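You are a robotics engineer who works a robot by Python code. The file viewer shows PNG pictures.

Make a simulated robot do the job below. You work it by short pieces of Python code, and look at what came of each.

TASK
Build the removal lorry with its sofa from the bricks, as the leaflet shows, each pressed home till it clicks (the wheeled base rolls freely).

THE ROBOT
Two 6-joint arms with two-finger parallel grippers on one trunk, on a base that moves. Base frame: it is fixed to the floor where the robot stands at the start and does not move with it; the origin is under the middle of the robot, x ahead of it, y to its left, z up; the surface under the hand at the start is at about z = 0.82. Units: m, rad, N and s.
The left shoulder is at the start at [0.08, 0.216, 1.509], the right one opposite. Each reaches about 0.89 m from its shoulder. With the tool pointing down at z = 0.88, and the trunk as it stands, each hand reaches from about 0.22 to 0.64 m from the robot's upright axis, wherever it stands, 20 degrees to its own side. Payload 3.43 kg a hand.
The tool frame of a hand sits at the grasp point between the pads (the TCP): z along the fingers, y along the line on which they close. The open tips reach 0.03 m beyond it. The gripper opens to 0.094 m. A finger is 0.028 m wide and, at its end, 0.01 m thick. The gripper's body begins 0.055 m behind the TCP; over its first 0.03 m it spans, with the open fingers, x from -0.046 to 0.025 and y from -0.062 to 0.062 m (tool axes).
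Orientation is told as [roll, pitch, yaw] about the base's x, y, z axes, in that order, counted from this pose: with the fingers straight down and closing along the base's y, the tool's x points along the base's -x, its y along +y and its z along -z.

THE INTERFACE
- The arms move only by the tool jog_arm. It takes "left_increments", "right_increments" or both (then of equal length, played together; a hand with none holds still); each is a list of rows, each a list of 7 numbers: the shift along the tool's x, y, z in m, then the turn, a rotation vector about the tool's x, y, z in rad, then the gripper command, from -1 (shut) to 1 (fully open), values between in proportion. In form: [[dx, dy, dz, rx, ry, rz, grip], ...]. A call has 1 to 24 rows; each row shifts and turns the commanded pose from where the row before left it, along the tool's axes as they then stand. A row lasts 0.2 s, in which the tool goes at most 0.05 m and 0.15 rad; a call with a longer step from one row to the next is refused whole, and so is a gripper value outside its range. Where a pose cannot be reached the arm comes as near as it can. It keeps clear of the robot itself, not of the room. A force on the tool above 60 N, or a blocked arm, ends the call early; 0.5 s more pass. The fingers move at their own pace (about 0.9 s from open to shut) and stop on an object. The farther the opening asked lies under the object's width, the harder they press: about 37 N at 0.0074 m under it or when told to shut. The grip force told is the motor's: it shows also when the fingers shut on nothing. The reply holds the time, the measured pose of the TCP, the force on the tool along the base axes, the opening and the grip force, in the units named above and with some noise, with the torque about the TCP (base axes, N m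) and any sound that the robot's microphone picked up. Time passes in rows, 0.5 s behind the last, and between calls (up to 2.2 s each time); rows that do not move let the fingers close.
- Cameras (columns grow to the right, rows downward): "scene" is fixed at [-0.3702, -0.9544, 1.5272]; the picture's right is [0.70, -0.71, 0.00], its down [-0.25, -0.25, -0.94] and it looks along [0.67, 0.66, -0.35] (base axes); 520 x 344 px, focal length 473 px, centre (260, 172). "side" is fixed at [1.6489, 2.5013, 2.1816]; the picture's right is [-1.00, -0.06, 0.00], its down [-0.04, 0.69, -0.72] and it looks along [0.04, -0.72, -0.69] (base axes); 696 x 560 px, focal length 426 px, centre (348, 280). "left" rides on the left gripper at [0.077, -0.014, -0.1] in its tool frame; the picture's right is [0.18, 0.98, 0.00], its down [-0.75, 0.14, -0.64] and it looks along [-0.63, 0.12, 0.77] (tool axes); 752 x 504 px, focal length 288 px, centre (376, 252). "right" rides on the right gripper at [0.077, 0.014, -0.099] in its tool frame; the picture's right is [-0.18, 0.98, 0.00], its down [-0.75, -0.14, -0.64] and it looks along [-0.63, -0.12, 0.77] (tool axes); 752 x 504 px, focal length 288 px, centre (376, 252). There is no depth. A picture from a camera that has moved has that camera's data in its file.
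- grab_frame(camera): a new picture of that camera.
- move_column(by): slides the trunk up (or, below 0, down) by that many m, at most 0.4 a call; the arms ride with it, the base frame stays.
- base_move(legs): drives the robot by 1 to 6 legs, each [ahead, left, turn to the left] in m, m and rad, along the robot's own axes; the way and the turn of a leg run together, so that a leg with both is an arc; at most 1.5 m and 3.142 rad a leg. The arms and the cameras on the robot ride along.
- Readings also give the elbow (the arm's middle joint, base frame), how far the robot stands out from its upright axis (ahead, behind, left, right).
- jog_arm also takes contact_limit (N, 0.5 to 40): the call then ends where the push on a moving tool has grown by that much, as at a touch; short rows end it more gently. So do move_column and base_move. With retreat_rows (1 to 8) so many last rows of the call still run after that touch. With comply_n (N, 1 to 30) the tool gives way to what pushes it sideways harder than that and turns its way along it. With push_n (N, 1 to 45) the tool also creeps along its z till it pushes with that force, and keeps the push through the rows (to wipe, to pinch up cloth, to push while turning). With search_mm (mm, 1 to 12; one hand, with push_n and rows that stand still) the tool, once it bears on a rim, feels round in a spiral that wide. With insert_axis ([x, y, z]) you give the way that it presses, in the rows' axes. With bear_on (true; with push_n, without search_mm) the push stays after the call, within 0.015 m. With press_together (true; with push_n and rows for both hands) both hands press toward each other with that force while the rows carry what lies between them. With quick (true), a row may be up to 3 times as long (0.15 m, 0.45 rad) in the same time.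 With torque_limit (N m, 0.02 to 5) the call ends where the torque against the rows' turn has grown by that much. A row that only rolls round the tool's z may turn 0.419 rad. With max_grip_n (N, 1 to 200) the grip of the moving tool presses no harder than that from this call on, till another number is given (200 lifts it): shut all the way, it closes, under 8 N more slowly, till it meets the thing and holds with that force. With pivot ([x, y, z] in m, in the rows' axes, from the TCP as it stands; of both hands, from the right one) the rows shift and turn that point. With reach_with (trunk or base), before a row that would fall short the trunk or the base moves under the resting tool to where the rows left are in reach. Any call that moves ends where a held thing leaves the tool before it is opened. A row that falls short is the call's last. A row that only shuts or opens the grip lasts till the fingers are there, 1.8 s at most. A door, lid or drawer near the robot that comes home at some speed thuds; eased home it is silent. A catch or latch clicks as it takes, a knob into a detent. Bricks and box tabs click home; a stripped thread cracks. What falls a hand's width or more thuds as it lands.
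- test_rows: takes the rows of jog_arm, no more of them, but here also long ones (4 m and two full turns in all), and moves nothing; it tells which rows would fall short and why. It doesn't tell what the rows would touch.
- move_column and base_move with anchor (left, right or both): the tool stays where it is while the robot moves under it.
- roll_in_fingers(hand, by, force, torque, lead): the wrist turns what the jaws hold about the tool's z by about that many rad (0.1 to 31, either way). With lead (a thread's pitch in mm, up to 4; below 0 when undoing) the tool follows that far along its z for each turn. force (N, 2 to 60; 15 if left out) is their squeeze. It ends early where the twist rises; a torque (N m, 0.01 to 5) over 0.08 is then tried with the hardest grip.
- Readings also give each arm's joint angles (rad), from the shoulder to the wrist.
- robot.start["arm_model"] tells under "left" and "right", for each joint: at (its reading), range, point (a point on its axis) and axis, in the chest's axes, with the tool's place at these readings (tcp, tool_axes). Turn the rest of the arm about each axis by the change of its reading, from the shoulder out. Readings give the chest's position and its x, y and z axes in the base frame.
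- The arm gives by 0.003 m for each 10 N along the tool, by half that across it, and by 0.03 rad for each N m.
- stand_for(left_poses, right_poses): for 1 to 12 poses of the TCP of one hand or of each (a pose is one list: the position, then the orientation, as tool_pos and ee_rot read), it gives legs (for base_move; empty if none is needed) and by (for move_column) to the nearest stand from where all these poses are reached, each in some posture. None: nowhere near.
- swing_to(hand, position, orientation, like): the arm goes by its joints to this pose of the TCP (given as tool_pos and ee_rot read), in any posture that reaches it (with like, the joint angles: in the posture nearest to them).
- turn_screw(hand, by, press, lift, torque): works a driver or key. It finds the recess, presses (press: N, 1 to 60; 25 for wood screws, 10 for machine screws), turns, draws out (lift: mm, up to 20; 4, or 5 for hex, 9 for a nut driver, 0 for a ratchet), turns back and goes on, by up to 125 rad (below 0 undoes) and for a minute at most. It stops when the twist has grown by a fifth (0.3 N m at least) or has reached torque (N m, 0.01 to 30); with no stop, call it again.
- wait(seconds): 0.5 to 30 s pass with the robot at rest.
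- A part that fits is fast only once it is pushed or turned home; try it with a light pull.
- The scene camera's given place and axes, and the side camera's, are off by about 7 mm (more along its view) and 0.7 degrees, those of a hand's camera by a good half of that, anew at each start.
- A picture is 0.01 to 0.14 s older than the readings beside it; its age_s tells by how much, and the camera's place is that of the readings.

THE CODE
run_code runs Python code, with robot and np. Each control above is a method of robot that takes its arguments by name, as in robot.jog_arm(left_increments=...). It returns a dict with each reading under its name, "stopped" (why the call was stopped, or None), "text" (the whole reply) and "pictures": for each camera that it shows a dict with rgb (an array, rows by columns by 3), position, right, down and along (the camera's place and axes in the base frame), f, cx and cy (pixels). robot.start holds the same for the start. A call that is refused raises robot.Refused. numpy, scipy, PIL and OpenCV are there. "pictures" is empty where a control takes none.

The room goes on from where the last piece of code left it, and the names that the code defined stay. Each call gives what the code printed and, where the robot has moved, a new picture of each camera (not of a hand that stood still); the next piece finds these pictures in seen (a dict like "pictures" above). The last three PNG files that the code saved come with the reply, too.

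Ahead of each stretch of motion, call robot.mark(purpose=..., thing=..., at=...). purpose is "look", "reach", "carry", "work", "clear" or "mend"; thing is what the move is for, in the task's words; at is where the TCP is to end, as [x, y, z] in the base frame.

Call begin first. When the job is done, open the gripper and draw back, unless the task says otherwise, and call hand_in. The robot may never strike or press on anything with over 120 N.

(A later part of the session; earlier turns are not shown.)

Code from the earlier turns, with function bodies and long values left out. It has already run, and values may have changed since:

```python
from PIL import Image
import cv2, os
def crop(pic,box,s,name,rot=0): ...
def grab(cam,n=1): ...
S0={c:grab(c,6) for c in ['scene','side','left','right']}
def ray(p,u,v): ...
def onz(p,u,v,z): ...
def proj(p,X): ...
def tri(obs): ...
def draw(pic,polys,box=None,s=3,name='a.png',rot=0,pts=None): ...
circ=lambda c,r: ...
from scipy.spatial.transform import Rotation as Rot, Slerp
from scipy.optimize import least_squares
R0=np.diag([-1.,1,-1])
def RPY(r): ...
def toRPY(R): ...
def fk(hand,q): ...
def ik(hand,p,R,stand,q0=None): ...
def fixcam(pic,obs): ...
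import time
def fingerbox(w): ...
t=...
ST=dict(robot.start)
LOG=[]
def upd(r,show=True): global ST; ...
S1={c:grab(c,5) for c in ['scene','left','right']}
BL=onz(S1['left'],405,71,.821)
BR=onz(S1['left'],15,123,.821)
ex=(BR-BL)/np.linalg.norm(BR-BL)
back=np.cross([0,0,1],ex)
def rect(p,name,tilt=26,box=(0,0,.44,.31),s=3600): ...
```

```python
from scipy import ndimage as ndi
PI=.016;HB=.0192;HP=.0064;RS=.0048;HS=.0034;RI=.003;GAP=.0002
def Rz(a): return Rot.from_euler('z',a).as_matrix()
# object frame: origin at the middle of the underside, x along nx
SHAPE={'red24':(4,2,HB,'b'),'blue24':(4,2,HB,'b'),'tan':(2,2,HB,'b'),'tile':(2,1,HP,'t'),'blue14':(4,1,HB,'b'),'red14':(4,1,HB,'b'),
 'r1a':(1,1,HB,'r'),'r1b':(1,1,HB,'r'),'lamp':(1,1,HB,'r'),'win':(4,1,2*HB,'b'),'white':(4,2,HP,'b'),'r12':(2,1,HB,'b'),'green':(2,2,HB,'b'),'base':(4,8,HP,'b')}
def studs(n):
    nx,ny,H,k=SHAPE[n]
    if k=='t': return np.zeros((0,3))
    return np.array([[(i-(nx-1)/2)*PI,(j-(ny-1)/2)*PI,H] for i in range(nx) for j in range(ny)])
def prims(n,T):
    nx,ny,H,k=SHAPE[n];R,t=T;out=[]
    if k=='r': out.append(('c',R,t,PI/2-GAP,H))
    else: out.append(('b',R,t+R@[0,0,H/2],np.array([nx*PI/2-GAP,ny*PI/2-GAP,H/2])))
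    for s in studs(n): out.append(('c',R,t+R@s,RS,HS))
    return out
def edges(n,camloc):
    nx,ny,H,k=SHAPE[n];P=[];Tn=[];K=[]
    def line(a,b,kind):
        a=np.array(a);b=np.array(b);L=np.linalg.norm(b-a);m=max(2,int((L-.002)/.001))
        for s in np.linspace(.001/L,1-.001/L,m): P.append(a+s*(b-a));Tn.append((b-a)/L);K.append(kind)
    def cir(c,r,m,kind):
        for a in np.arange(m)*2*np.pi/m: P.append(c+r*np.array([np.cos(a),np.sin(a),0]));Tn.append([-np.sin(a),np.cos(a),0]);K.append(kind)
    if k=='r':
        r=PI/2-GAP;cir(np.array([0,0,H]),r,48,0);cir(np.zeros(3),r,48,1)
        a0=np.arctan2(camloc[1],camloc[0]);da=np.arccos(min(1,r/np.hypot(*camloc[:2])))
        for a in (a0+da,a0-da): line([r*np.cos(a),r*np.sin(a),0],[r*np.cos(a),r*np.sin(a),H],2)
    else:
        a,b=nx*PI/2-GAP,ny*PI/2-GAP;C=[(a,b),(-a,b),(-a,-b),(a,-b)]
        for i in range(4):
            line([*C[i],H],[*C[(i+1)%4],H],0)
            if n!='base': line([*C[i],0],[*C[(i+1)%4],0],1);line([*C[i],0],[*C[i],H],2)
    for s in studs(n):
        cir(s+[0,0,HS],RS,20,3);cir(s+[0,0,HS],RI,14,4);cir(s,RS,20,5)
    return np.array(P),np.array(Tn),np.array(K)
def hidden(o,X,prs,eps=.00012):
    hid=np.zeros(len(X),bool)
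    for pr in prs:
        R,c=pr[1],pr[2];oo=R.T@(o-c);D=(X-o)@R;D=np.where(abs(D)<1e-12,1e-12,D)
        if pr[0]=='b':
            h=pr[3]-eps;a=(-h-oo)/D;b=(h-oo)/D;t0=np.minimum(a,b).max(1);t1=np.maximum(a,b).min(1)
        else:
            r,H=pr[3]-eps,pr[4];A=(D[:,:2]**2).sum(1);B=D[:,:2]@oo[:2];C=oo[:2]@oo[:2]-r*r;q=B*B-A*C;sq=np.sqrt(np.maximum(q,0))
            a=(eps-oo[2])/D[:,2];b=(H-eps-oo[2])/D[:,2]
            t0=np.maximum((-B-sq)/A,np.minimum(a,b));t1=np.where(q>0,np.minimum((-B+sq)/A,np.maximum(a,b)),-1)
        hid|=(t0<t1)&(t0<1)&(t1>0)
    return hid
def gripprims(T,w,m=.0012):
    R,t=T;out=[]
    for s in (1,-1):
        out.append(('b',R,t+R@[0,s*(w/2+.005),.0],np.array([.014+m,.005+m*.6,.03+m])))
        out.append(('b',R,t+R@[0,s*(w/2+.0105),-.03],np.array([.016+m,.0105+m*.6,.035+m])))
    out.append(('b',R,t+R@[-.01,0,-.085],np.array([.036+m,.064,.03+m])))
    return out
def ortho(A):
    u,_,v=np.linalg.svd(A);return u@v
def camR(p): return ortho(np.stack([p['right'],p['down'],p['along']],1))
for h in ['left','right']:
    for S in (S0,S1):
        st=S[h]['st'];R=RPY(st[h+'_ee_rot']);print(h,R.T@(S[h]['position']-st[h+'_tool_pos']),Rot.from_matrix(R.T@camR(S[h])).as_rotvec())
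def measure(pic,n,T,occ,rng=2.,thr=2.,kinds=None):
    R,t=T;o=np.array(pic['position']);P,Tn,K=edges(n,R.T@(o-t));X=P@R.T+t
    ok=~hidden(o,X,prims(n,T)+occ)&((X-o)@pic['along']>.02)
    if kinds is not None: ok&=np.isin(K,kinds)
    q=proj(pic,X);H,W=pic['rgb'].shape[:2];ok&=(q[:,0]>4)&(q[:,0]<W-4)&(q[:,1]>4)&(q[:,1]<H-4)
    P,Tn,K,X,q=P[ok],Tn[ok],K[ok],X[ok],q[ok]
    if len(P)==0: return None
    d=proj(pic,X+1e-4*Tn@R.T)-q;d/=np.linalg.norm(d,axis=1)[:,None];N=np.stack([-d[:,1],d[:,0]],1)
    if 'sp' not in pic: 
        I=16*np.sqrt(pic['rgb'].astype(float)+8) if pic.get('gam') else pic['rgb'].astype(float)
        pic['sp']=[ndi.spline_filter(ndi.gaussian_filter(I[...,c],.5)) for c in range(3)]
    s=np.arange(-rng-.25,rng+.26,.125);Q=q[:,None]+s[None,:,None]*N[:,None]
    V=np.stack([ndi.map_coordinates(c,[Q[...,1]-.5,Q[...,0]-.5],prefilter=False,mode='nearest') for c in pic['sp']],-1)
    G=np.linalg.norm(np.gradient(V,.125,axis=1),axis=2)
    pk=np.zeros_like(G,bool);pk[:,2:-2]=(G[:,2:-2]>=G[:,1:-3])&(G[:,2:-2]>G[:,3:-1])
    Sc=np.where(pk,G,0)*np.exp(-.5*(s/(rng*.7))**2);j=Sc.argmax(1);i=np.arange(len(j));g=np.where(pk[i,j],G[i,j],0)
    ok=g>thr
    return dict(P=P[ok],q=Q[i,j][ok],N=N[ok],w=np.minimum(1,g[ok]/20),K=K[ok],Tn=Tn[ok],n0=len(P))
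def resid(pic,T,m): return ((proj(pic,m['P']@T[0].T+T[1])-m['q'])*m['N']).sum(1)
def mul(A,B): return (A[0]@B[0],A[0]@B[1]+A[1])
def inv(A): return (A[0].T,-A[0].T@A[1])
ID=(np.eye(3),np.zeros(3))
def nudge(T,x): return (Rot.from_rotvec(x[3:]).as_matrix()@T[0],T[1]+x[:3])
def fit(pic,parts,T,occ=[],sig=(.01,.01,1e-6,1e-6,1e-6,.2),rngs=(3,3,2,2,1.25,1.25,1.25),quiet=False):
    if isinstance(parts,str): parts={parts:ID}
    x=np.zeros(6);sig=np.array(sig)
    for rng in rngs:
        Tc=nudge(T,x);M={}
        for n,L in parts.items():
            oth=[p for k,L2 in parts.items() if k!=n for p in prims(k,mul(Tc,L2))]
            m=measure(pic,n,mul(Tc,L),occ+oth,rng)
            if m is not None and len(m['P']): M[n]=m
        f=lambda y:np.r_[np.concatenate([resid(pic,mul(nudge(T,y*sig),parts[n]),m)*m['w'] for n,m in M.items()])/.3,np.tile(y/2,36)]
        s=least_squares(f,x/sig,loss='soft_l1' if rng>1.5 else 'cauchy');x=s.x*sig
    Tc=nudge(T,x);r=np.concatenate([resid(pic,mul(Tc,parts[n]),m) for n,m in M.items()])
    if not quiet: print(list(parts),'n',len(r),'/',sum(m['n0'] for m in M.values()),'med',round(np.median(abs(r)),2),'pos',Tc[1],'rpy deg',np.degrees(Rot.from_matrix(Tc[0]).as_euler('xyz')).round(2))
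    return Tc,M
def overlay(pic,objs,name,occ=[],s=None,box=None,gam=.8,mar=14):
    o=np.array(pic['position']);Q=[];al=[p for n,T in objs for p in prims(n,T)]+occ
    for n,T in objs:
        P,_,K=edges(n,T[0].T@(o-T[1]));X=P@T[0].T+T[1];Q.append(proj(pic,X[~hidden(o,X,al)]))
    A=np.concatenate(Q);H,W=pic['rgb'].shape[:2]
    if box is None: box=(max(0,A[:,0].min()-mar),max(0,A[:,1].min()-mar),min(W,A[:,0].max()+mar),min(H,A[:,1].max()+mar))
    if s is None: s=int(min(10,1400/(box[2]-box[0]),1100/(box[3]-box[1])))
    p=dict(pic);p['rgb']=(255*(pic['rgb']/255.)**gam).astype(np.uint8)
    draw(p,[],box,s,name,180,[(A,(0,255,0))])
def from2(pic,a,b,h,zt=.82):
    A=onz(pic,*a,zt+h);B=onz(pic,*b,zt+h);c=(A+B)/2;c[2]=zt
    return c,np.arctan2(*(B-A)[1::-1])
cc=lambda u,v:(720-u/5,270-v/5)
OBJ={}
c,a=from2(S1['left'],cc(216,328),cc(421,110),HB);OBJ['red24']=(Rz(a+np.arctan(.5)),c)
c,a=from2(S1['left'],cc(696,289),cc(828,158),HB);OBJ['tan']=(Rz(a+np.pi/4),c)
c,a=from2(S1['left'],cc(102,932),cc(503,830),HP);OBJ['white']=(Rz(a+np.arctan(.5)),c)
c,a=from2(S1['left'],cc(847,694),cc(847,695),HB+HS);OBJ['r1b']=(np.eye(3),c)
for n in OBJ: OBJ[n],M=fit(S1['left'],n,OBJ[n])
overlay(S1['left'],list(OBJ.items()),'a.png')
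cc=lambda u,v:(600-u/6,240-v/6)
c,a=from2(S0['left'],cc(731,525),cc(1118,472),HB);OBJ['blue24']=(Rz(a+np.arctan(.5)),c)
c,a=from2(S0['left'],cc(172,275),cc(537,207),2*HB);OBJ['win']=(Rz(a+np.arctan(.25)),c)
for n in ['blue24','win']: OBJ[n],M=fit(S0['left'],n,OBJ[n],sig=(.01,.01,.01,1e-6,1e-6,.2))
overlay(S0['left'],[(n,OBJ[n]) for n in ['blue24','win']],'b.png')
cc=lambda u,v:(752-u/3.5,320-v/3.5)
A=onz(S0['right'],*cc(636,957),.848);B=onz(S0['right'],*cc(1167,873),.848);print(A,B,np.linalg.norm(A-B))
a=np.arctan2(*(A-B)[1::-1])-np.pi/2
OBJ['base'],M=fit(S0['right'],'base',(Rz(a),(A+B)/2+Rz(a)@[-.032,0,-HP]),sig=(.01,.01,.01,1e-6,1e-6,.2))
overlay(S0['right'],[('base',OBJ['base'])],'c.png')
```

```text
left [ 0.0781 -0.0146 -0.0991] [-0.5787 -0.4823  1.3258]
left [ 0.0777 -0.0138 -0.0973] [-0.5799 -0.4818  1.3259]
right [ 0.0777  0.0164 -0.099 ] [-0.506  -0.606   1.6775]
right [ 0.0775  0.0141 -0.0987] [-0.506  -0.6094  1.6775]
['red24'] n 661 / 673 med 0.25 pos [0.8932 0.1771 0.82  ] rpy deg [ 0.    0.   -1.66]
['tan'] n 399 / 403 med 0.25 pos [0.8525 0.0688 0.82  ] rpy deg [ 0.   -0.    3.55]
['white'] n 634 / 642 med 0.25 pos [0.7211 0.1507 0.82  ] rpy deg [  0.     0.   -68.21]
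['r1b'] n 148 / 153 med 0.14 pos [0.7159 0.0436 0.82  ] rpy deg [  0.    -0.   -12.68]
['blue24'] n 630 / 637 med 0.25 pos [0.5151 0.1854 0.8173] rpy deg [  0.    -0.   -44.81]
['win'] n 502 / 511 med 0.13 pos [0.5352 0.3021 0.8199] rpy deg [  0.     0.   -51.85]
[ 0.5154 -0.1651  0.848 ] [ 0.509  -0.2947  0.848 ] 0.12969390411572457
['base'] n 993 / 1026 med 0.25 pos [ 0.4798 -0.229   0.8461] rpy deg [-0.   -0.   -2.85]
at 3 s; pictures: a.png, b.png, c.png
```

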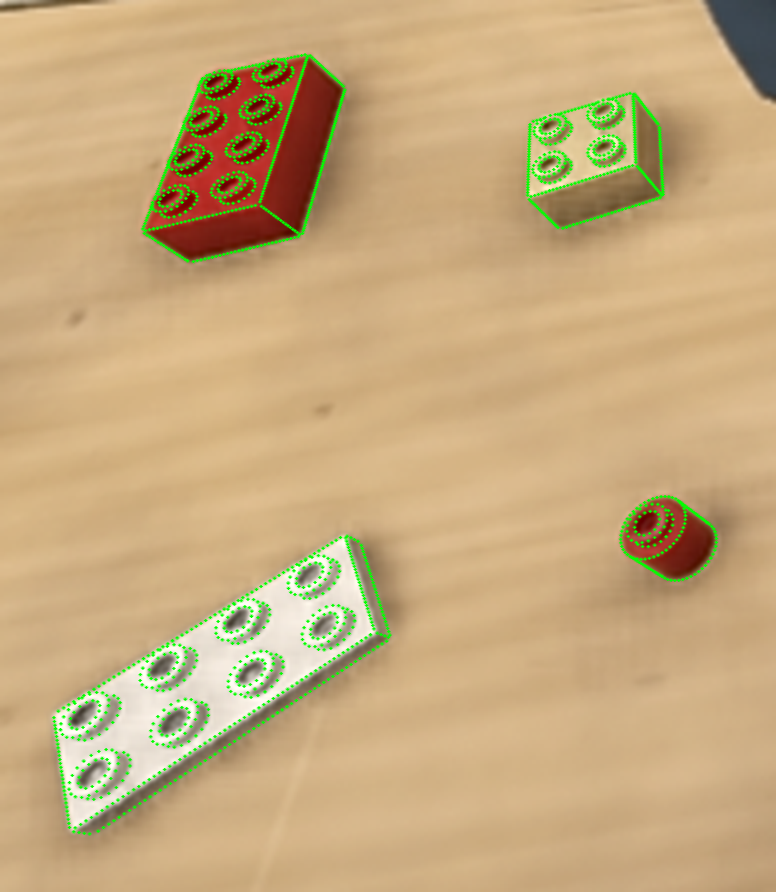

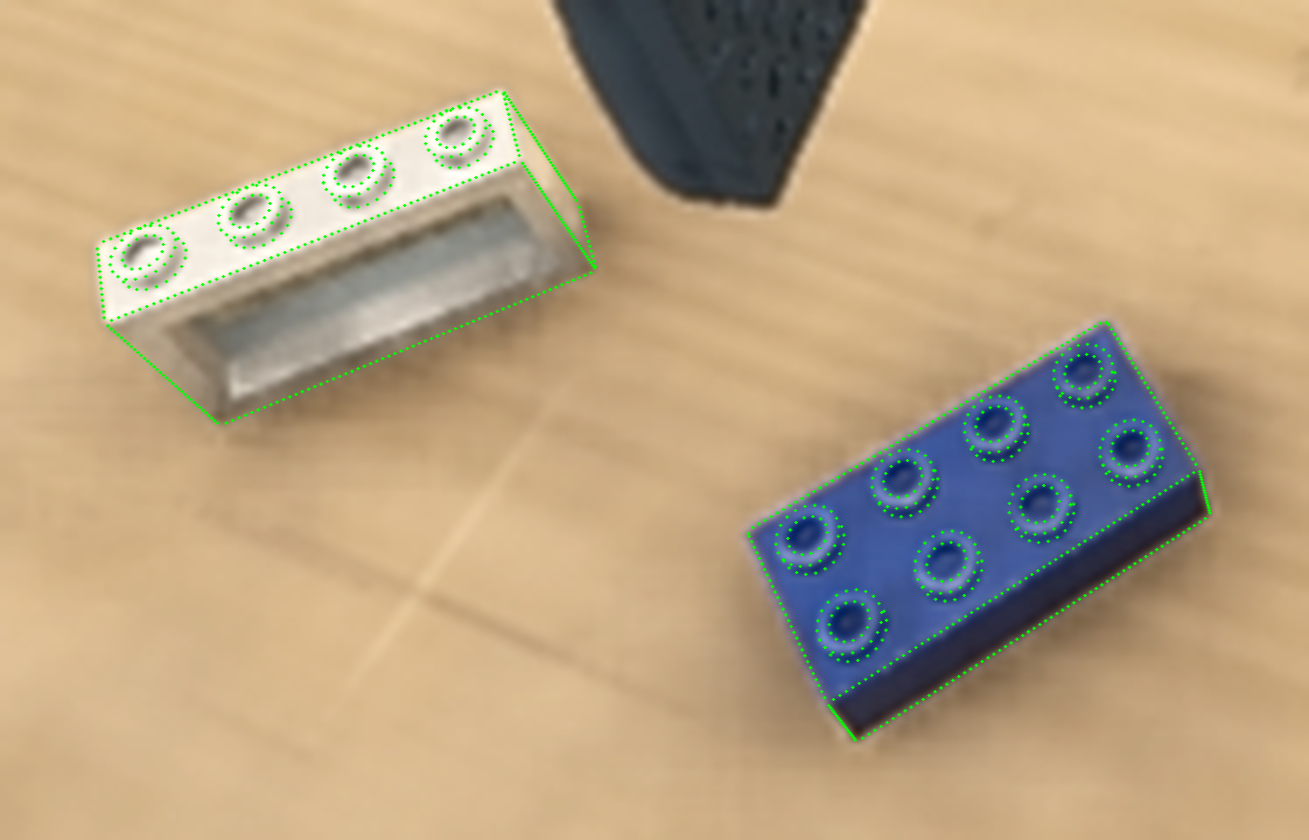

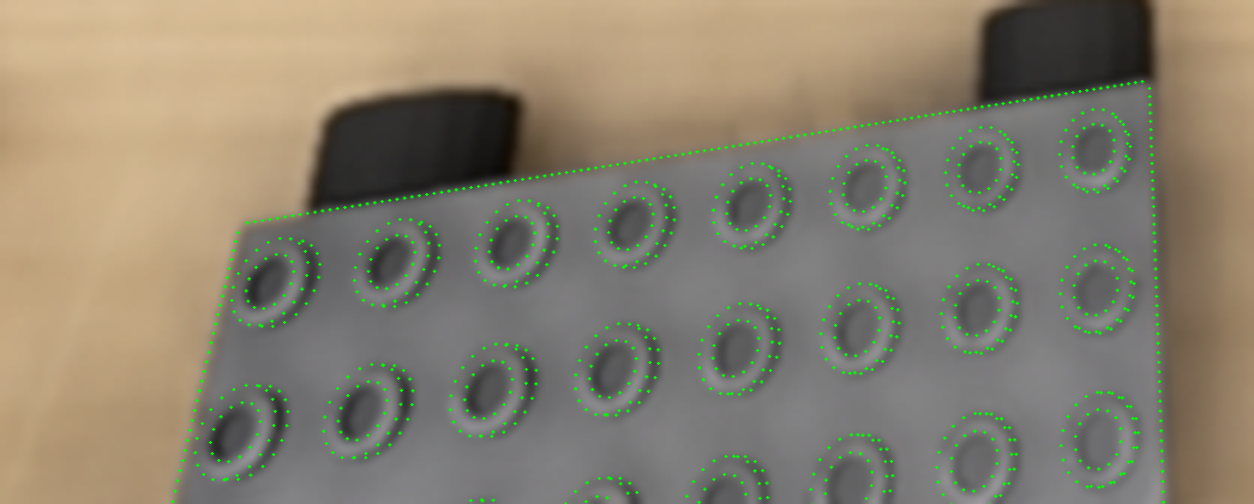

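```python
from scipy.interpolate import BSpline
CAMN={'left':(Rot.from_rotvec([-0.5793,-0.482,1.3258]).as_matrix(),np.array([.0774,-.0142,-.0995])),'right':(Rot.from_rotvec([-0.506,-0.6077,1.6775]).as_matrix(),np.array([.0774,.0144,-.099]))}
def pose(h,st=None):
    st=st or ST;return (RPY(st[h+'_ee_rot']),np.array(st[h+'_tool_pos'],float))
def down(yaw): return Rz(yaw)@R0
def yawof(R): return np.arctan2(R[1,0],R[0,0])
GR={'left':1.,'right':1.}
def gcmd(w): return float(np.clip(2*w/.094-1,-1,1))
CMD={h:pose(h) for h in GR}
def plan(T0,T1,via=[],g0=1,g1=None,v=.046,w=.14,rot=(0,1),gw=(0,.8),nmin=1):
    C=np.array([T0[1]]+list(via)+[T1[1]],float);k=min(2,len(C)-1)
    sp=BSpline(np.r_[[0]*k,np.linspace(0,1,len(C)-k+1),[1]*k],C,k);X=sp(np.linspace(0,1,801))
    L=np.r_[0,np.cumsum(np.linalg.norm(np.diff(X,axis=0),axis=1))];fr=L/L[-1] if L[-1]>1e-7 else np.linspace(0,1,801)
    rv=Rot.from_matrix(T1[0]@T0[0].T).as_rotvec();a=np.clip((fr-rot[0])/(rot[1]-rot[0]),0,1)
    cost=np.r_[0,np.cumsum(np.maximum(np.diff(L)/v,np.diff(a)*np.linalg.norm(rv)/w)+1e-9)]
    n=nmin
    while True:
        wt=np.minimum(1,np.minimum(.45+.4*np.arange(n),.3+.35*np.arange(n)[::-1]))
        if wt.sum()>=cost[-1]: break
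        n+=1
    cs=np.cumsum(wt)/wt.sum()*cost[-1];rows=[];R,t=T0;g1=g0 if g1 is None else g1;path=[]
    for c in cs:
        p=np.array([np.interp(c,cost,X[:,i]) for i in range(3)]);Rn=Rot.from_rotvec(rv*np.interp(c,cost,a)).as_matrix()@T0[0]
        g=g1 if np.interp(c,cost,fr)>=gw[0] else g0
        rows.append([*map(float,R.T@(p-t)),*map(float,Rot.from_matrix(R.T@Rn).as_rotvec()),float(g)]);R,t=Rn,p;path.append((Rn,p))
    return rows,path
KEYS=set(robot.start.keys())
def brief(r,hs=('left',)):
    for h in hs: print(h,'t',r['clock'],'pos',r[h+'_tool_pos'],'rot',r[h+'_ee_rot'],'F',r[h+'_force'],'M',r[h+'_torque'],'w',r[h+'_grip_width'],r[h+'_gripper_force'],'| cmd',CMD[h][1],toRPY(CMD[h][0]),'chest z',r['chest position'][2])
    print('  stopped:',r['stopped'],'|',[l for l in r['text'].split('\n') if l.split(':')[0] not in KEYS])
def go(h,T1,via=[],g=None,test=True,kw={},**k):
    rows,path=plan(CMD[h],T1,via,GR[h],g,**k)
    assert len(rows)<=24,len(rows)
    if test:
        tx=robot.test_rows(**{h+'_increments':rows});print('test:',tx['text'][:300])
        if test=='only': return rows
    r=upd(robot.jog_arm(**{h+'_increments':rows},**kw),False);GR[h]=rows[-1][6]
    CMD[h]=T1 if not r['stopped'] else pose(h)
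    brief(r,[h]);return r
STAND=[0.1725,0.035,-0.526,0.]
T1=(down(np.radians(-1.7)),np.array([0.891,0.177,0.98]))
rows=go('left',T1,[[0.66,0.12,1.05]],gcmd(.054),test='only');print(len(rows))
print(robot.test_rows(left_increments=rows))
```

```text
test: every row is in reach
12
{'stopped': None, 'text': 'every row is in reach', 'every row is in reach': '', 'pictures': {}}
at 3 s; pictures: scene, side
```

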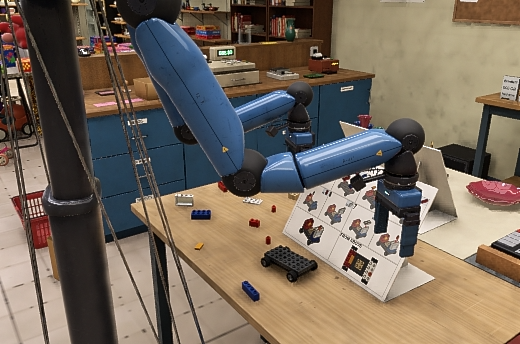

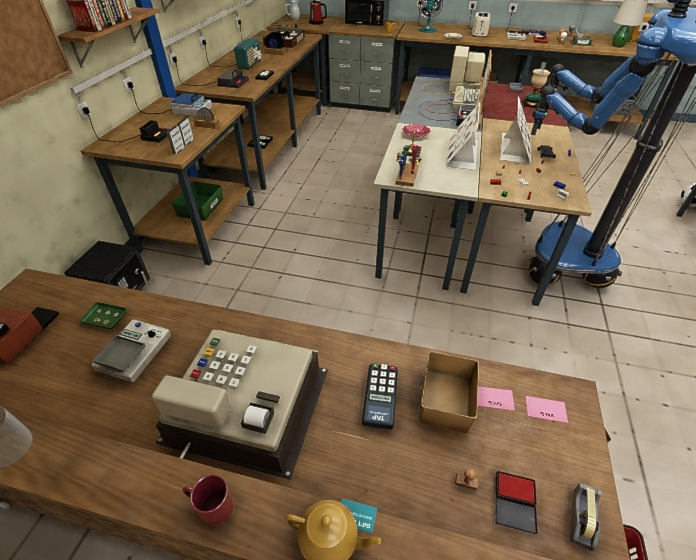

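```python
VIEWS=[]
def snap(h,n=4):
    p=grab(h,n);del p['all'];p['st']=LOG[-1];p['hand']=h;p['cmd']=CMD.get(h);VIEWS.append(p);return p
for S in (S0,S1):
    for h in ['left','right']: S[h]['hand']=h;S[h]['cmd']=None;VIEWS.append(S[h])
CMD['left']=(down(-0.526),np.array([0.6409,-0.1207,1.051]));CMD['right']=(down(-0.526),np.array([0.4671,-0.53,1.0514]))
r=go('left',T1,[[0.66,0.12,1.05]],gcmd(.054),test=False)
snap('left')
r=upd(robot.move_column(by=-0.08),False)
for h in CMD: CMD[h]=(CMD[h][0],CMD[h][1]+[0,0,-.08])
brief(r,['left','right'])
p=snap('left')
```

```text
left t 5.5 pos [0.8906, 0.1775, 0.9788] rot [0.0, 0.0, -0.035] F [0.3, 0.9, 0.4] M [0.0, -0.02, -0.02] w 0.0542 0.2 | cmd [0.891 0.177 0.98 ] [ 0.      0.     -0.0297] chest z 1.5088
  stopped: None | ["left joints allow a turn about the tool's z of: [2.967, -2.967]"]
left t 7.0 pos [0.892, 0.1771, 0.8988] rot [-0.001, -0.001, -0.036] F [0.6, -0.1, -0.7] M [0.0, -0.04, -0.01] w 0.0542 0.2 | cmd [0.891 0.177 0.9  ] [ 0.      0.     -0.0297] chest z 1.4279
right t 7.0 pos [0.4669, -0.5283, 0.9713] rot [-0.001, 0.001, -0.527] F [0.1, 0.2, 0.1] M [-0.02, 0.01, -0.01] w 0.0943 0.1 | cmd [ 0.4671 -0.53    0.9714] [ 0.     0.    -0.526] chest z 1.4279
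  stopped: None | []
at 7 s; pictures: scene, right, left, side
```

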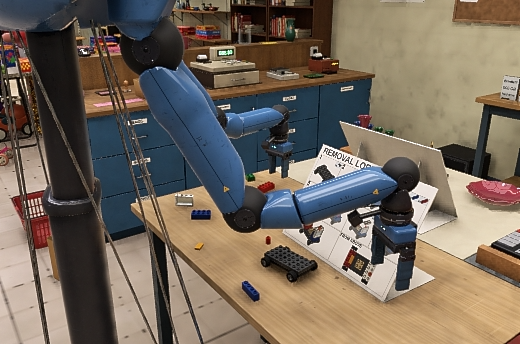

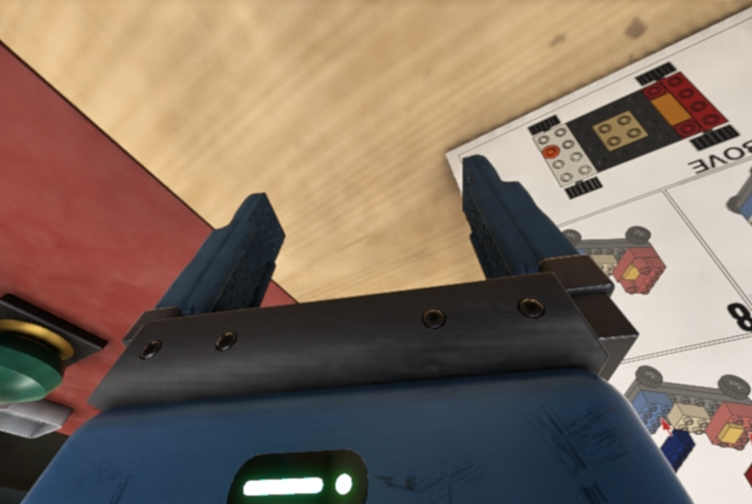

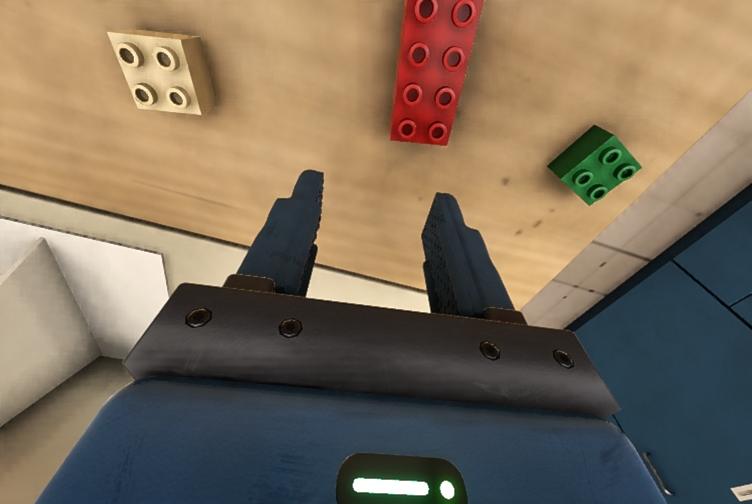

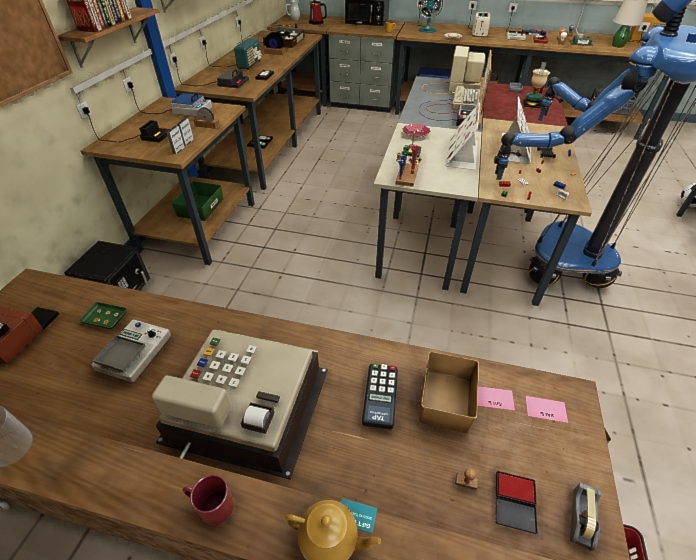

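```python
def gridcrop(pic,c,r=14,s=14,gam=.6):
    box=(c[0]-r,c[1]-r,c[0]+r,c[1]+r)
    I=np.array(Image.fromarray((255*(pic['rgb']/255.)**gam).astype(np.uint8)).crop(box).resize((2*r*s,2*r*s),Image.BICUBIC))
    for k in range(box[0],box[2]):
        if k%5==0: cv2.line(I,((k-box[0])*s,0),((k-box[0])*s,2*r*s),(255,255,0),1);cv2.putText(I,str(k),((k-box[0])*s+2,12),0,.42,(255,0,0),1)
    for k in range(box[1],box[3]):
        if k%5==0: cv2.line(I,(0,(k-box[1])*s),(2*r*s,(k-box[1])*s),(255,255,0),1);cv2.putText(I,str(k),(2,(k-box[1])*s-2),0,.42,(255,0,0),1)
    return I
A=S1['left'];B=VIEWS[-1];C=S1['right']
Image.fromarray(np.vstack([np.hstack([gridcrop(S0['left'],c) for c in [(278,166),(281,205),(474,201),(458,241)]]),np.hstack([gridcrop(B,c) for c in [(321,174),(320,212),(438,195),(422,234)]]),np.hstack([gridcrop(C,c) for c in [(263,195),(283,236),(465,158),(464,202)]])])).save('a.png')
crop(VIEWS[-2],(0,0,752,330),2,'b.png',180)
for p in VIEWS:
    h=p['hand'];st=p['st'];R=RPY(st[h+'_ee_rot']);print(h,R.T@(p['position']-st[h+'_tool_pos']),Rot.from_matrix(R.T@camR(p)).as_rotvec())
```

```text
left [ 0.0781 -0.0146 -0.0991] [-0.5787 -0.4823  1.3258]
right [ 0.0777  0.0164 -0.099 ] [-0.506  -0.606   1.6775]
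left [ 0.0777 -0.0138 -0.0973] [-0.5799 -0.4818  1.3259]
right [ 0.0775  0.0141 -0.0987] [-0.506  -0.6094  1.6775]
left [ 0.0772 -0.0143 -0.1   ] [-0.5809 -0.4811  1.3263]
left [ 0.0795 -0.0144 -0.0986] [-0.5841 -0.4822  1.3258]
at 7 s; pictures: a.png, b.png
```

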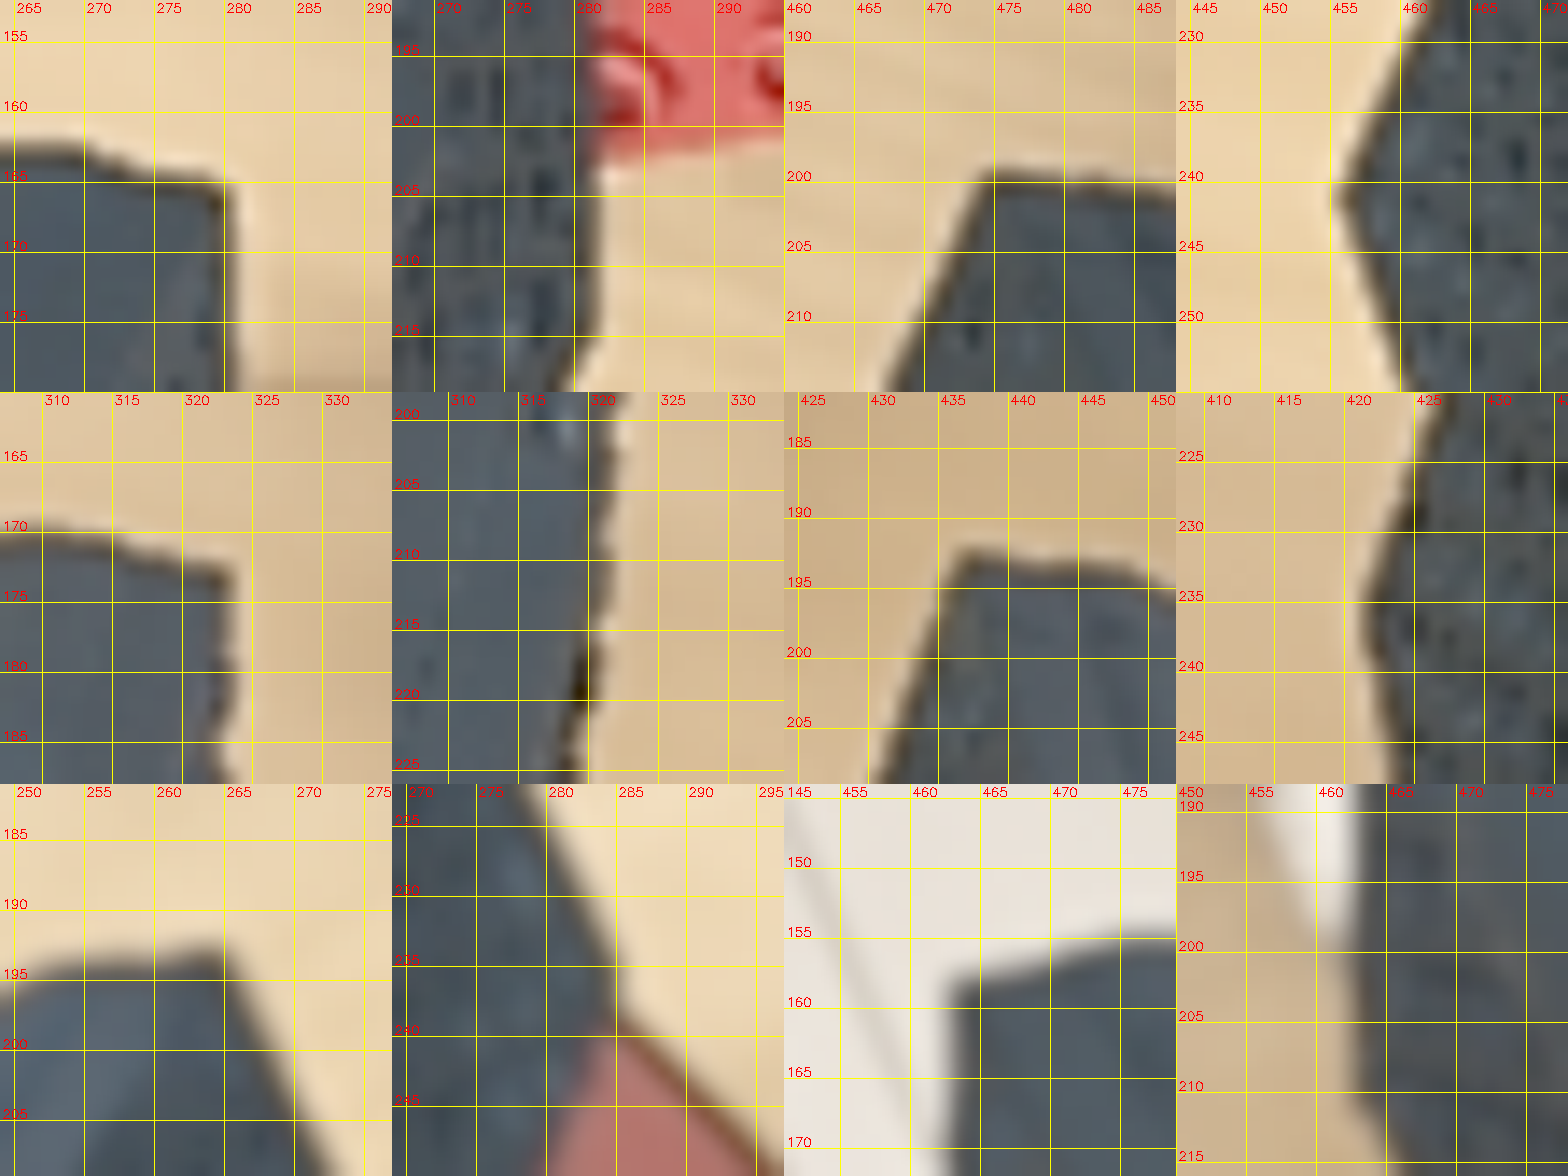

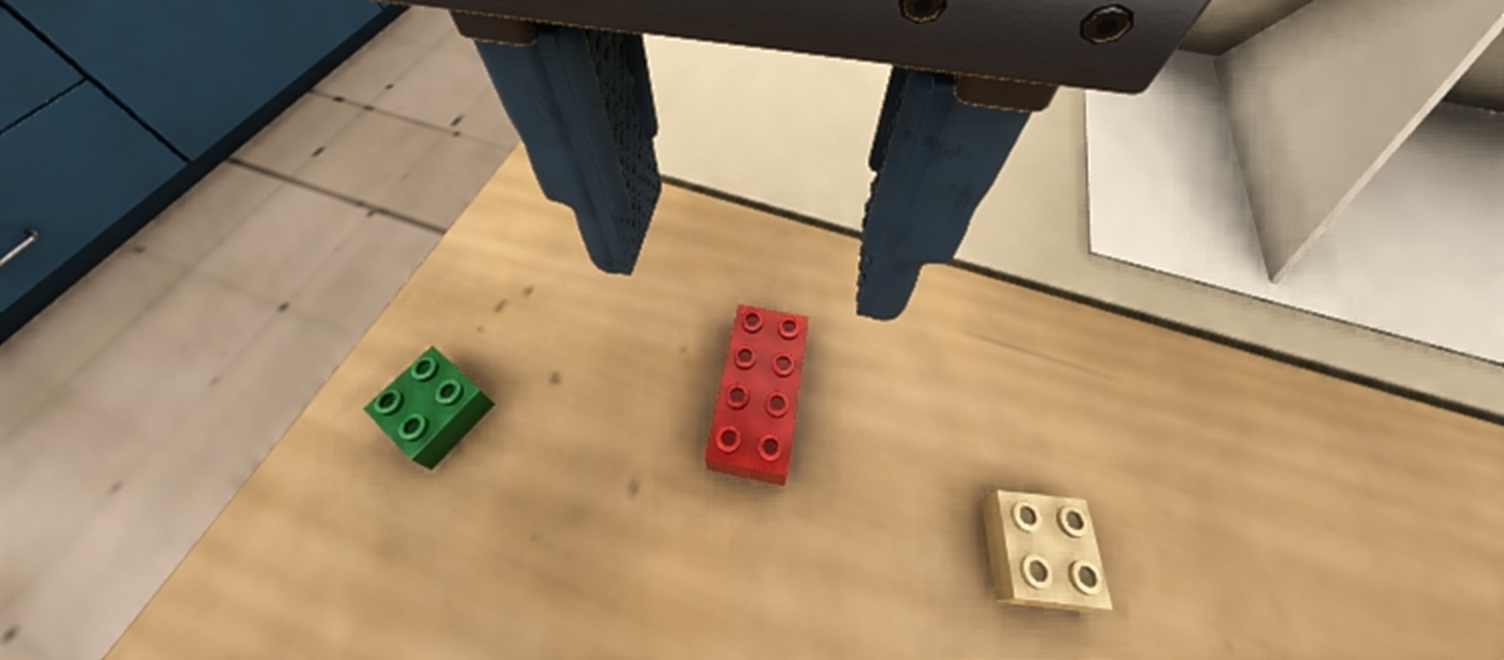

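```python
FING={'left':[(.094,1,-1,280.7,164.9),(.094,-1,-1,281.8,214.3),(.094,1,1,474.0,199.0),(.094,-1,1,455.2,241.2),(.054,1,-1,323.7,172.5),(.054,1,1,436.2,192.2),(.054,-1,1,420.8,236.5)],
      'right':[(.0943,1,-1,265.0,192.5),(.0943,-1,-1,286.0,236.8),(.0943,1,1,462.7,158.0),(.0943,-1,1,462.8,210.)]}
CAM={h:CAMN[h] for h in CAMN};CX={h:np.zeros(6) for h in CAMN};ZT=.82
def setcam(p,C):
    q=dict(p);q['right'],q['down'],q['along']=C[0].T;q['position']=C[1];return q
def avgT(A,B,k=.5): return (Rot.from_rotvec(k*Rot.from_matrix(B[0]@A[0].T).as_rotvec()).as_matrix()@A[0],A[1]+k*(B[1]-A[1]))
def prep(p):
    h=p['hand']
    if 'T0' not in p:
        p['Ta']=pose(h,p['st']);p['Tb']=mul((camR(p),np.array(p['position'])),inv(CAMN[h]));p['T0']=avgT(p['Ta'],p['Tb']);p['T']=p['T0'];p['M']={};p['w']=p['st'][h+'_grip_width']
    p.update(setcam(p,mul(p['T'],CAM[h])));return p
for p in VIEWS: prep(p)
_snap=snap
def snap(h,n=4): return prep(_snap(h,n))
def gocc(p): return gripprims(p['T'],p['w'])
FREE=(.01,.01,.003,1e-6,1e-6,.2)
STAT={}   # key -> (shape, pose) of things lying still
def see(p,key,T=None,occ=[],rngs=(5,4,3,3,2,2,1.25,1.25,1.25)):
    n=key.split('#')[0];T=T or STAT.get(key) or OBJ[n]
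    Tn,M=fit(p,n,T,gocc(p)+occ,FREE,rngs);p['M'][key]=M[n]
    if key not in STAT: STAT[key]=Tn
    return Tn
def bundle():
    global ZT,ZB
    V=[p for p in VIEWS if p.get('M')];keys=sorted({k for p in V for k in p['M']})
    n=16+6*len(V)+3*len(keys)
    def unpack(x):
        C={h:nudge(CAMN[h],x[6*i:6*i+6]*([.004]*3+[.007]*3)) for i,h in enumerate(['left','right'])}
        zt=.82+x[12]*.005;zb=zt+.024+x[13]*.005
        Tv=[nudge(p['T0'],x[16+6*i:22+6*i]*([.0004]*3+[.0009]*3)) for i,p in enumerate(V)]
        O={}
        for i,k in enumerate(keys):
            y=x[16+6*len(V)+3*i:][:3];T=STAT[k];O[k]=(Rz(yawof(T[0])+y[2]*.01),np.array([T[1][0]+y[0]*.001,T[1][1]+y[1]*.001,zb if k.startswith('base') else zt]))
        return C,zt,zb,Tv,O
    def f(x):
        C,zt,zb,Tv,O=unpack(x);r=[x[:16+6*len(V)]]
        for h in FING:
            c=setcam(dict(f=288.5,cx=376,cy=252),C[h])
            for w,sx,sy,u,v in FING[h]: r.append((proj(c,[sx*(.014+x[14]*.0003),sy*(w/2+x[15]*.0003),.03])-[u,v])/.5)
        for p,T in zip(V,Tv):
            c=setcam(dict(f=288.5,cx=376,cy=252),mul(T,C[p['hand']]))
            for k,m in p['M'].items():
                e=resid(c,O[k],m);e=e/(1+(e/.5)**2)**.3;r.append(e*m['w']/1.6)
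        return np.concatenate(r)
    s=least_squares(f,np.zeros(n),method='lm',max_nfev=12*n);C,ZT,ZB,Tv,O=unpack(s.x)
    sd=np.sqrt(np.diag(np.linalg.inv(s.jac.T@s.jac)))
    CAM.update(C);STAT.update(O)
    for p,T in zip(V,Tv): p['T']=T
    for p in VIEWS: prep(p)
    sc=np.array([4,4,4,7,7,7])
    print('camL mm/mrad',s.x[:6]*sc,'+-',sd[:6]*sc);print('camR',s.x[6:12]*sc,'+-',sd[6:12]*sc);print('ZT',ZT,'+-',sd[12]*.005,'deck top',ZB+HP,s.x[14:16]*.3)
    print('fing',s.fun[16+6*len(V):][:22]*.5);print('views rms',[round(float(np.sqrt((s.x[16+6*i:22+6*i]**2).mean())),1) for i in range(len(V))])
    for k in keys: print(k,O[k][1],np.degrees(yawof(O[k][0])).round(2))
V1,V2=VIEWS[-2:]
for k in ['blue24','win','white','r1b']: see(S0['left'],k)
for k in ['red24#0','tan','white','r1b']: see(S1['left'],k)
cc=lambda u,v:(752-u/2,330-v/2)
c,a=from2(V1,cc(364,407),cc(478,390),HB);OBJ['green']=(Rz(a+np.pi/4),c)
o1=[(k.split('#')[0],see(V1,k)) for k in ['red24#0','tan','green']]
c,a=from2(V2,(426,9),(438,132),HB+HS)
o2=[(k.split('#')[0],see(V2,k,T)) for k,T in [('tan',None),('green',None),('red24',(Rz(a-np.arctan(1/3)),c))]]
overlay(V1,o1,'a.png');overlay(V2,o2,'b.png')
bundle()
```

```text
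['blue24'] n 630 / 637 med 0.24 pos [0.5155 0.1858 0.8175] rpy deg [  0.    -0.   -44.81]
['win'] n 502 / 511 med 0.13 pos [0.5356 0.3024 0.8202] rpy deg [  0.     0.   -51.86]
['white'] n 626 / 635 med 0.25 pos [0.7204 0.1496 0.8202] rpy deg [  0.     0.   -68.45]
['r1b'] n 145 / 150 med 0.17 pos [0.7159 0.0431 0.8189] rpy deg [ 0.   -0.    0.51]
['red24'] n 659 / 673 med 0.25 pos [0.896  0.1793 0.8181] rpy deg [ 0.   -0.   -2.06]
['tan'] n 400 / 403 med 0.24 pos [0.8538 0.0692 0.8195] rpy deg [ 0.   -0.    3.38]
['white'] n 635 / 642 med 0.25 pos [0.7208 0.1499 0.8216] rpy deg [  0.     0.   -68.22]
['r1b'] n 150 / 153 med 0.15 pos [0.7172 0.0445 0.8182] rpy deg [ 0.   -0.   -8.36]
['red24'] n 535 / 682 med 0.52 pos [0.8988 0.1798 0.8071] rpy deg [ 0.   -0.   -2.56]
['tan'] n 402 / 405 med 0.25 pos [0.8527 0.0664 0.8182] rpy deg [0.   0.   3.23]
['green'] n 408 / 408 med 0.13 pos [0.8663 0.3083 0.8189] rpy deg [  0.   0. -27.]
['tan'] n 354 / 405 med 0.47 pos [0.853  0.0667 0.817 ] rpy deg [ 0.   -0.    3.87]
['green'] n 399 / 400 med 0.13 pos [0.8664 0.3073 0.8195] rpy deg [  0.   0. -27.]
['red24'] n 533 / 546 med 0.25 pos [0.8333 0.1955 0.8194] rpy deg [0.   0.   3.12]
camL mm/mrad [-1.6643 -0.3638  2.0401 -1.8774 -2.2405 -2.8741] +- [0.4734 0.2288 0.7025 1.2738 1.4593 1.1445]
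camR [-6.4437  3.8304  2.0281  1.0571  0.3195 -3.2153] +- [0.8956 1.0084 0.8234 5.7389 6.3634 3.5284]
ZT 0.817890156229027 +- 0.0008099217510345955 deck top 0.848290156229027 [-0.271   0.4276]
fing [-0.1733  0.0407 -0.0632  0.3819  0.5162 -0.2052 -0.4006  0.1796  0.4582  0.0551  0.016  -0.0892 -0.4223 -0.4305 -0.0812  0.1138  0.1275  0.019
  0.2655  0.1492 -0.2953 -0.2814]
views rms [0.2, 0.3, 0.9, 0.7]
blue24 [0.5167 0.1856 0.8179] -44.65
green [0.8682 0.3079 0.8179] -26.79
r1b [0.7184 0.0436 0.8179] -8.06
red24 [0.8354 0.1955 0.8179] 3.34
red24#0 [0.8968 0.179  0.8179] -1.67
tan [0.855  0.068  0.8179] 3.75
white [0.7233 0.1511 0.8179] -68.05
win [0.5375 0.3036 0.8179] -51.58
at 7 s; pictures: a.png, b.png
```

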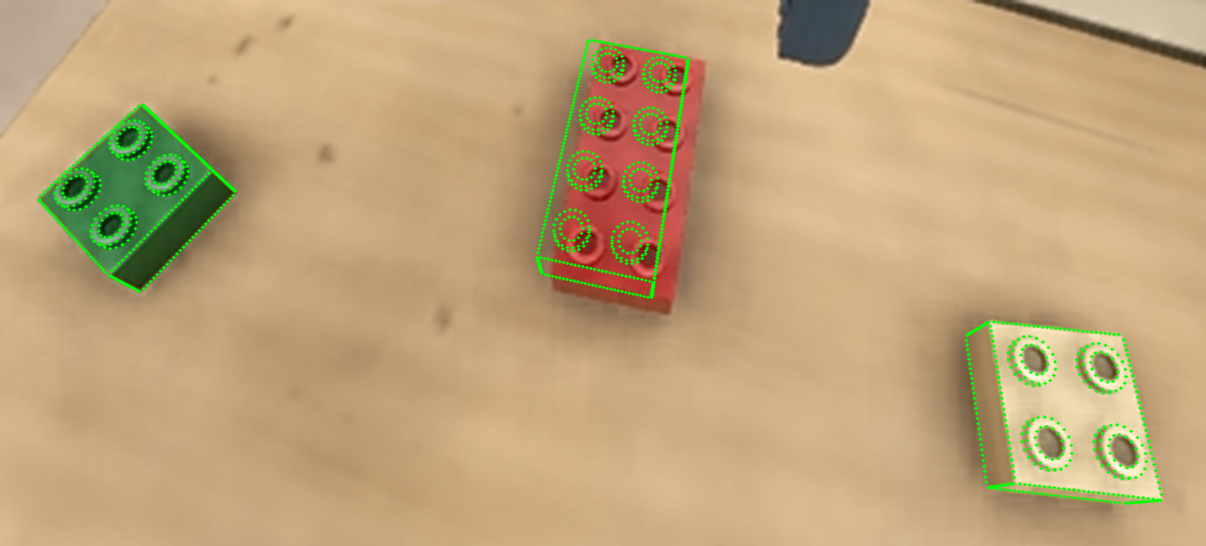

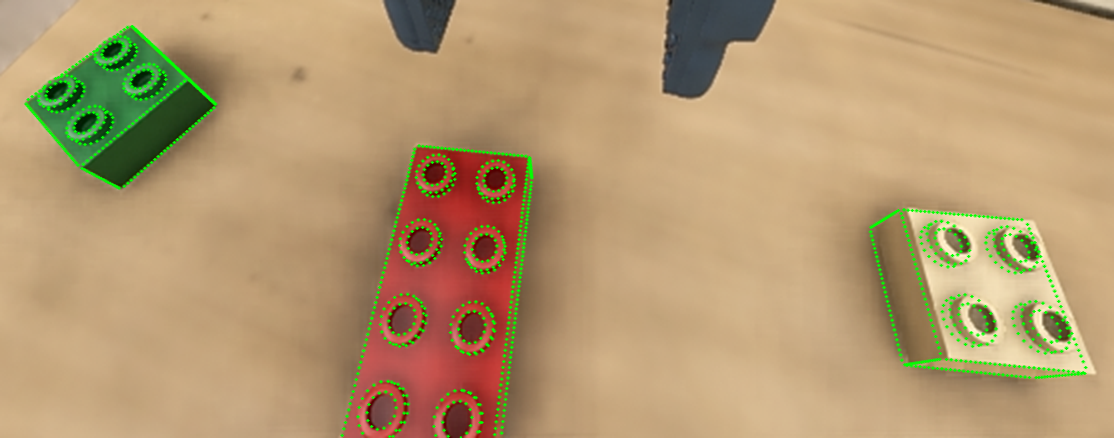

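```python
def coarse(pic,parts,T,occ=[],rad=14,yaws=(0,)):
    if isinstance(parts,str): parts={parts:ID}
    if 'g' not in pic:
        I=pic['rgb'].astype(np.float32);pic['g']=(ndi.gaussian_filter(I,(.7,.7,0),order=(0,1,0)),ndi.gaussian_filter(I,(.7,.7,0),order=(1,0,0)))
    gx,gy=pic['g'];H,W=gx.shape[:2];o=np.array(pic['position']);best=(-1,)
    for a in yaws:
        Ta=(Rz(a)@T[0],T[1]);al=occ+[p for n,L in parts.items() for p in prims(n,mul(Ta,L))];Xs=[];Ds=[]
        for n,L in parts.items():
            R,t=mul(Ta,L);P,Tn,K=edges(n,R.T@(o-t));X=P@R.T+t;ok=~hidden(o,X,al);Xs.append(X[ok]);Ds.append(Tn[ok]@R.T)
        X=np.concatenate(Xs);D=np.concatenate(Ds);q=proj(pic,X);ok=(q[:,0]>0)&(q[:,0]<W)&(q[:,1]>0)&(q[:,1]<H);X,D,q=X[ok],D[ok],q[ok]
        d=proj(pic,X+1e-4*D)-q;d/=np.linalg.norm(d,axis=1)[:,None]
        for du in range(-rad,rad+1):
            for dv in range(-rad,rad+1):
                u=np.clip(q[:,0]+du,0,W-1).astype(int);v=np.clip(q[:,1]+dv,0,H-1).astype(int);A,B=gx[v,u],gy[v,u]
                gn=np.linalg.norm(-d[:,1:]*A+d[:,:1]*B,axis=1);gt=np.linalg.norm(d[:,:1]*A+d[:,1:]*B,axis=1)
                s=(np.sqrt(gn)-np.sqrt(gt)).mean()
                if s>best[0]: best=(s,Ta,du,dv,X.mean(0))
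    s,Ta,du,dv,c=best;q=proj(pic,c);return (Ta[0],Ta[1]+onz(pic,q[0]+du,q[1]+dv,c[2])-c)
def see(p,key,T=None,occ=[],yaws=(0,),rad=14):
    n=key.split('#')[0];T=T or STAT.get(key) or OBJ[n]
    T=coarse(p,n,T,gocc(p)+occ,rad,yaws)
    Tn,M=fit(p,n,T,gocc(p)+occ,FREE,(3,2,2,1.25,1.25,1.25));p['M'][key]=M[n]
    if key not in STAT: STAT[key]=Tn
    return Tn
o1=[(k.split('#')[0],see(V1,k)) for k in ['red24#0','tan','green']]
o2=[(k.split('#')[0],see(V2,k)) for k in ['red24','tan','green']]
OBJ['base']=(OBJ['base'][0],np.array([.486,-.225,.842]))
OBJ['r1a']=(np.eye(3),np.array([.543,-.093,ZT]))
o3=[(k.split('#')[0],see(S0['right'],k)) for k in ['base#0','r1a','r1b','red24#0']]
o4=[(k.split('#')[0],see(S0['left'],k)) for k in ['base#0','r1a']]
see(S1['left'],'base#0')
overlay(V1,o1,'a.png');overlay(S0['right'],o3,'b.png');overlay(S0['left'],o4,'c.png')
bundle()
# check the model's sizes: mean outward residual per kind of edge, in mm
def sizes(V):
    A=[];b=[];W=[]
    for p in V:
        for k,m in p['M'].items():
            n=k.split('#')[0];T=STAT[k];e=resid(p,T,m);out=np.cross(m['Tn'],[0,0,1.]);cols=[]
            for kinds,d in [((3,5),out),((4,),out),((3,4),np.array([0,0,1.])+0*out),((0,1),out)]:
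                m2=dict(m);m2['P']=m['P']+1e-3*d*np.isin(m['K'],kinds)[:,None];cols.append(resid(p,T,m2)-e)
            A.append(np.stack(cols,1));b.append(e);W.append(m['w'])
    A=np.concatenate(A);b=np.concatenate(b);W=np.concatenate(W)
    print('dRS dRI dHS dBody mm',least_squares(lambda x:(A@x+b)*W/.3,np.zeros(4),loss='cauchy').x)
sizes([V1]);sizes([V2])
```

```text
['red24'] n 607 / 612 med 0.25 pos [0.8954 0.1749 0.8171] rpy deg [ 0.    0.   -2.14]
['tan'] n 402 / 405 med 0.25 pos [0.8554 0.0667 0.8154] rpy deg [0.   0.   3.33]
['green'] n 408 / 408 med 0.13 pos [0.8685 0.3087 0.8166] rpy deg [  0.    -0.   -26.85]
['red24'] n 532 / 546 med 0.25 pos [0.8353 0.1955 0.818 ] rpy deg [0.   0.   3.35]
['tan'] n 402 / 405 med 0.26 pos [0.8554 0.0655 0.8167] rpy deg [0.   0.   3.41]
['green'] n 399 / 400 med 0.13 pos [0.868  0.3074 0.8185] rpy deg [  0.     0.   -26.77]
['base'] n 994 / 1027 med 0.26 pos [ 0.4862 -0.2266  0.8438] rpy deg [-0.   -0.   -2.66]
['r1a'] n 149 / 153 med 0.22 pos [ 0.5454 -0.0921  0.8169] rpy deg [ 0.   -0.    2.58]
['r1b'] n 140 / 146 med 0.18 pos [0.7208 0.0473 0.8167] rpy deg [ 0.   -0.   -4.74]
['red24'] n 419 / 446 med 0.25 pos [0.9027 0.1855 0.816 ] rpy deg [ 0.   -0.   -1.87]
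['base'] n 763 / 775 med 0.25 pos [ 0.4878 -0.2266  0.8405] rpy deg [ 0.    0.   -2.59]
['r1a'] n 152 / 153 med 0.19 pos [ 0.5461 -0.0926  0.8166] rpy deg [ 0.   -0.   -1.49]
['base'] n 212 / 212 med 0.25 pos [ 0.4867 -0.2281  0.8417] rpy deg [ 0.   -0.   -1.98]
camL mm/mrad [-1.7187  1.0519  1.8498  5.3559 -1.1743  2.4257] +- [0.4455 0.2    0.6723 1.0079 1.3368 0.9467]
camR [-7.086   4.7742  1.9242  6.4936  4.5502 -0.434 ] +- [0.4544 0.3225 0.6547 1.8972 1.9701 1.1506]
ZT 0.8173287381437506 +- 0.000752839434493427 deck top 0.8494740817404345 [-0.2841  0.4098]
fing [-0.2796  0.2133  0.1089  0.4227  0.5217 -0.3479 -0.1704  0.1948  0.1858  0.1237 -0.2043 -0.2048 -0.3671 -0.4354 -0.0108  0.0836  0.2205 -0.006
  0.1643  0.0777 -0.1808 -0.1791]
views rms [0.3, 0.2, 0.4, 0.2, 0.3]
base#0 [ 0.4858 -0.2275  0.8431] -2.78
blue24 [0.5169 0.1842 0.8173] -44.85
green [0.8686 0.3073 0.8173] -27.06
r1a [ 0.545  -0.0946  0.8173] 2.67
r1b [0.7183 0.0416 0.8173] -3.72
red24 [0.8353 0.1959 0.8173] 3.01
red24#0 [0.8953 0.174  0.8173] -2.3
tan [0.8546 0.0661 0.8173] 3.15
white [0.7235 0.1484 0.8173] -68.28
win [0.538  0.3015 0.8173] -51.8
dRS dRI dHS dBody mm [-0.1622 -0.1109  0.2873 -0.002 ]
dRS dRI dHS dBody mm [-0.1188 -0.0668  0.3939 -0.0338]
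at 7 s; pictures: a.png, b.png, c.png
```

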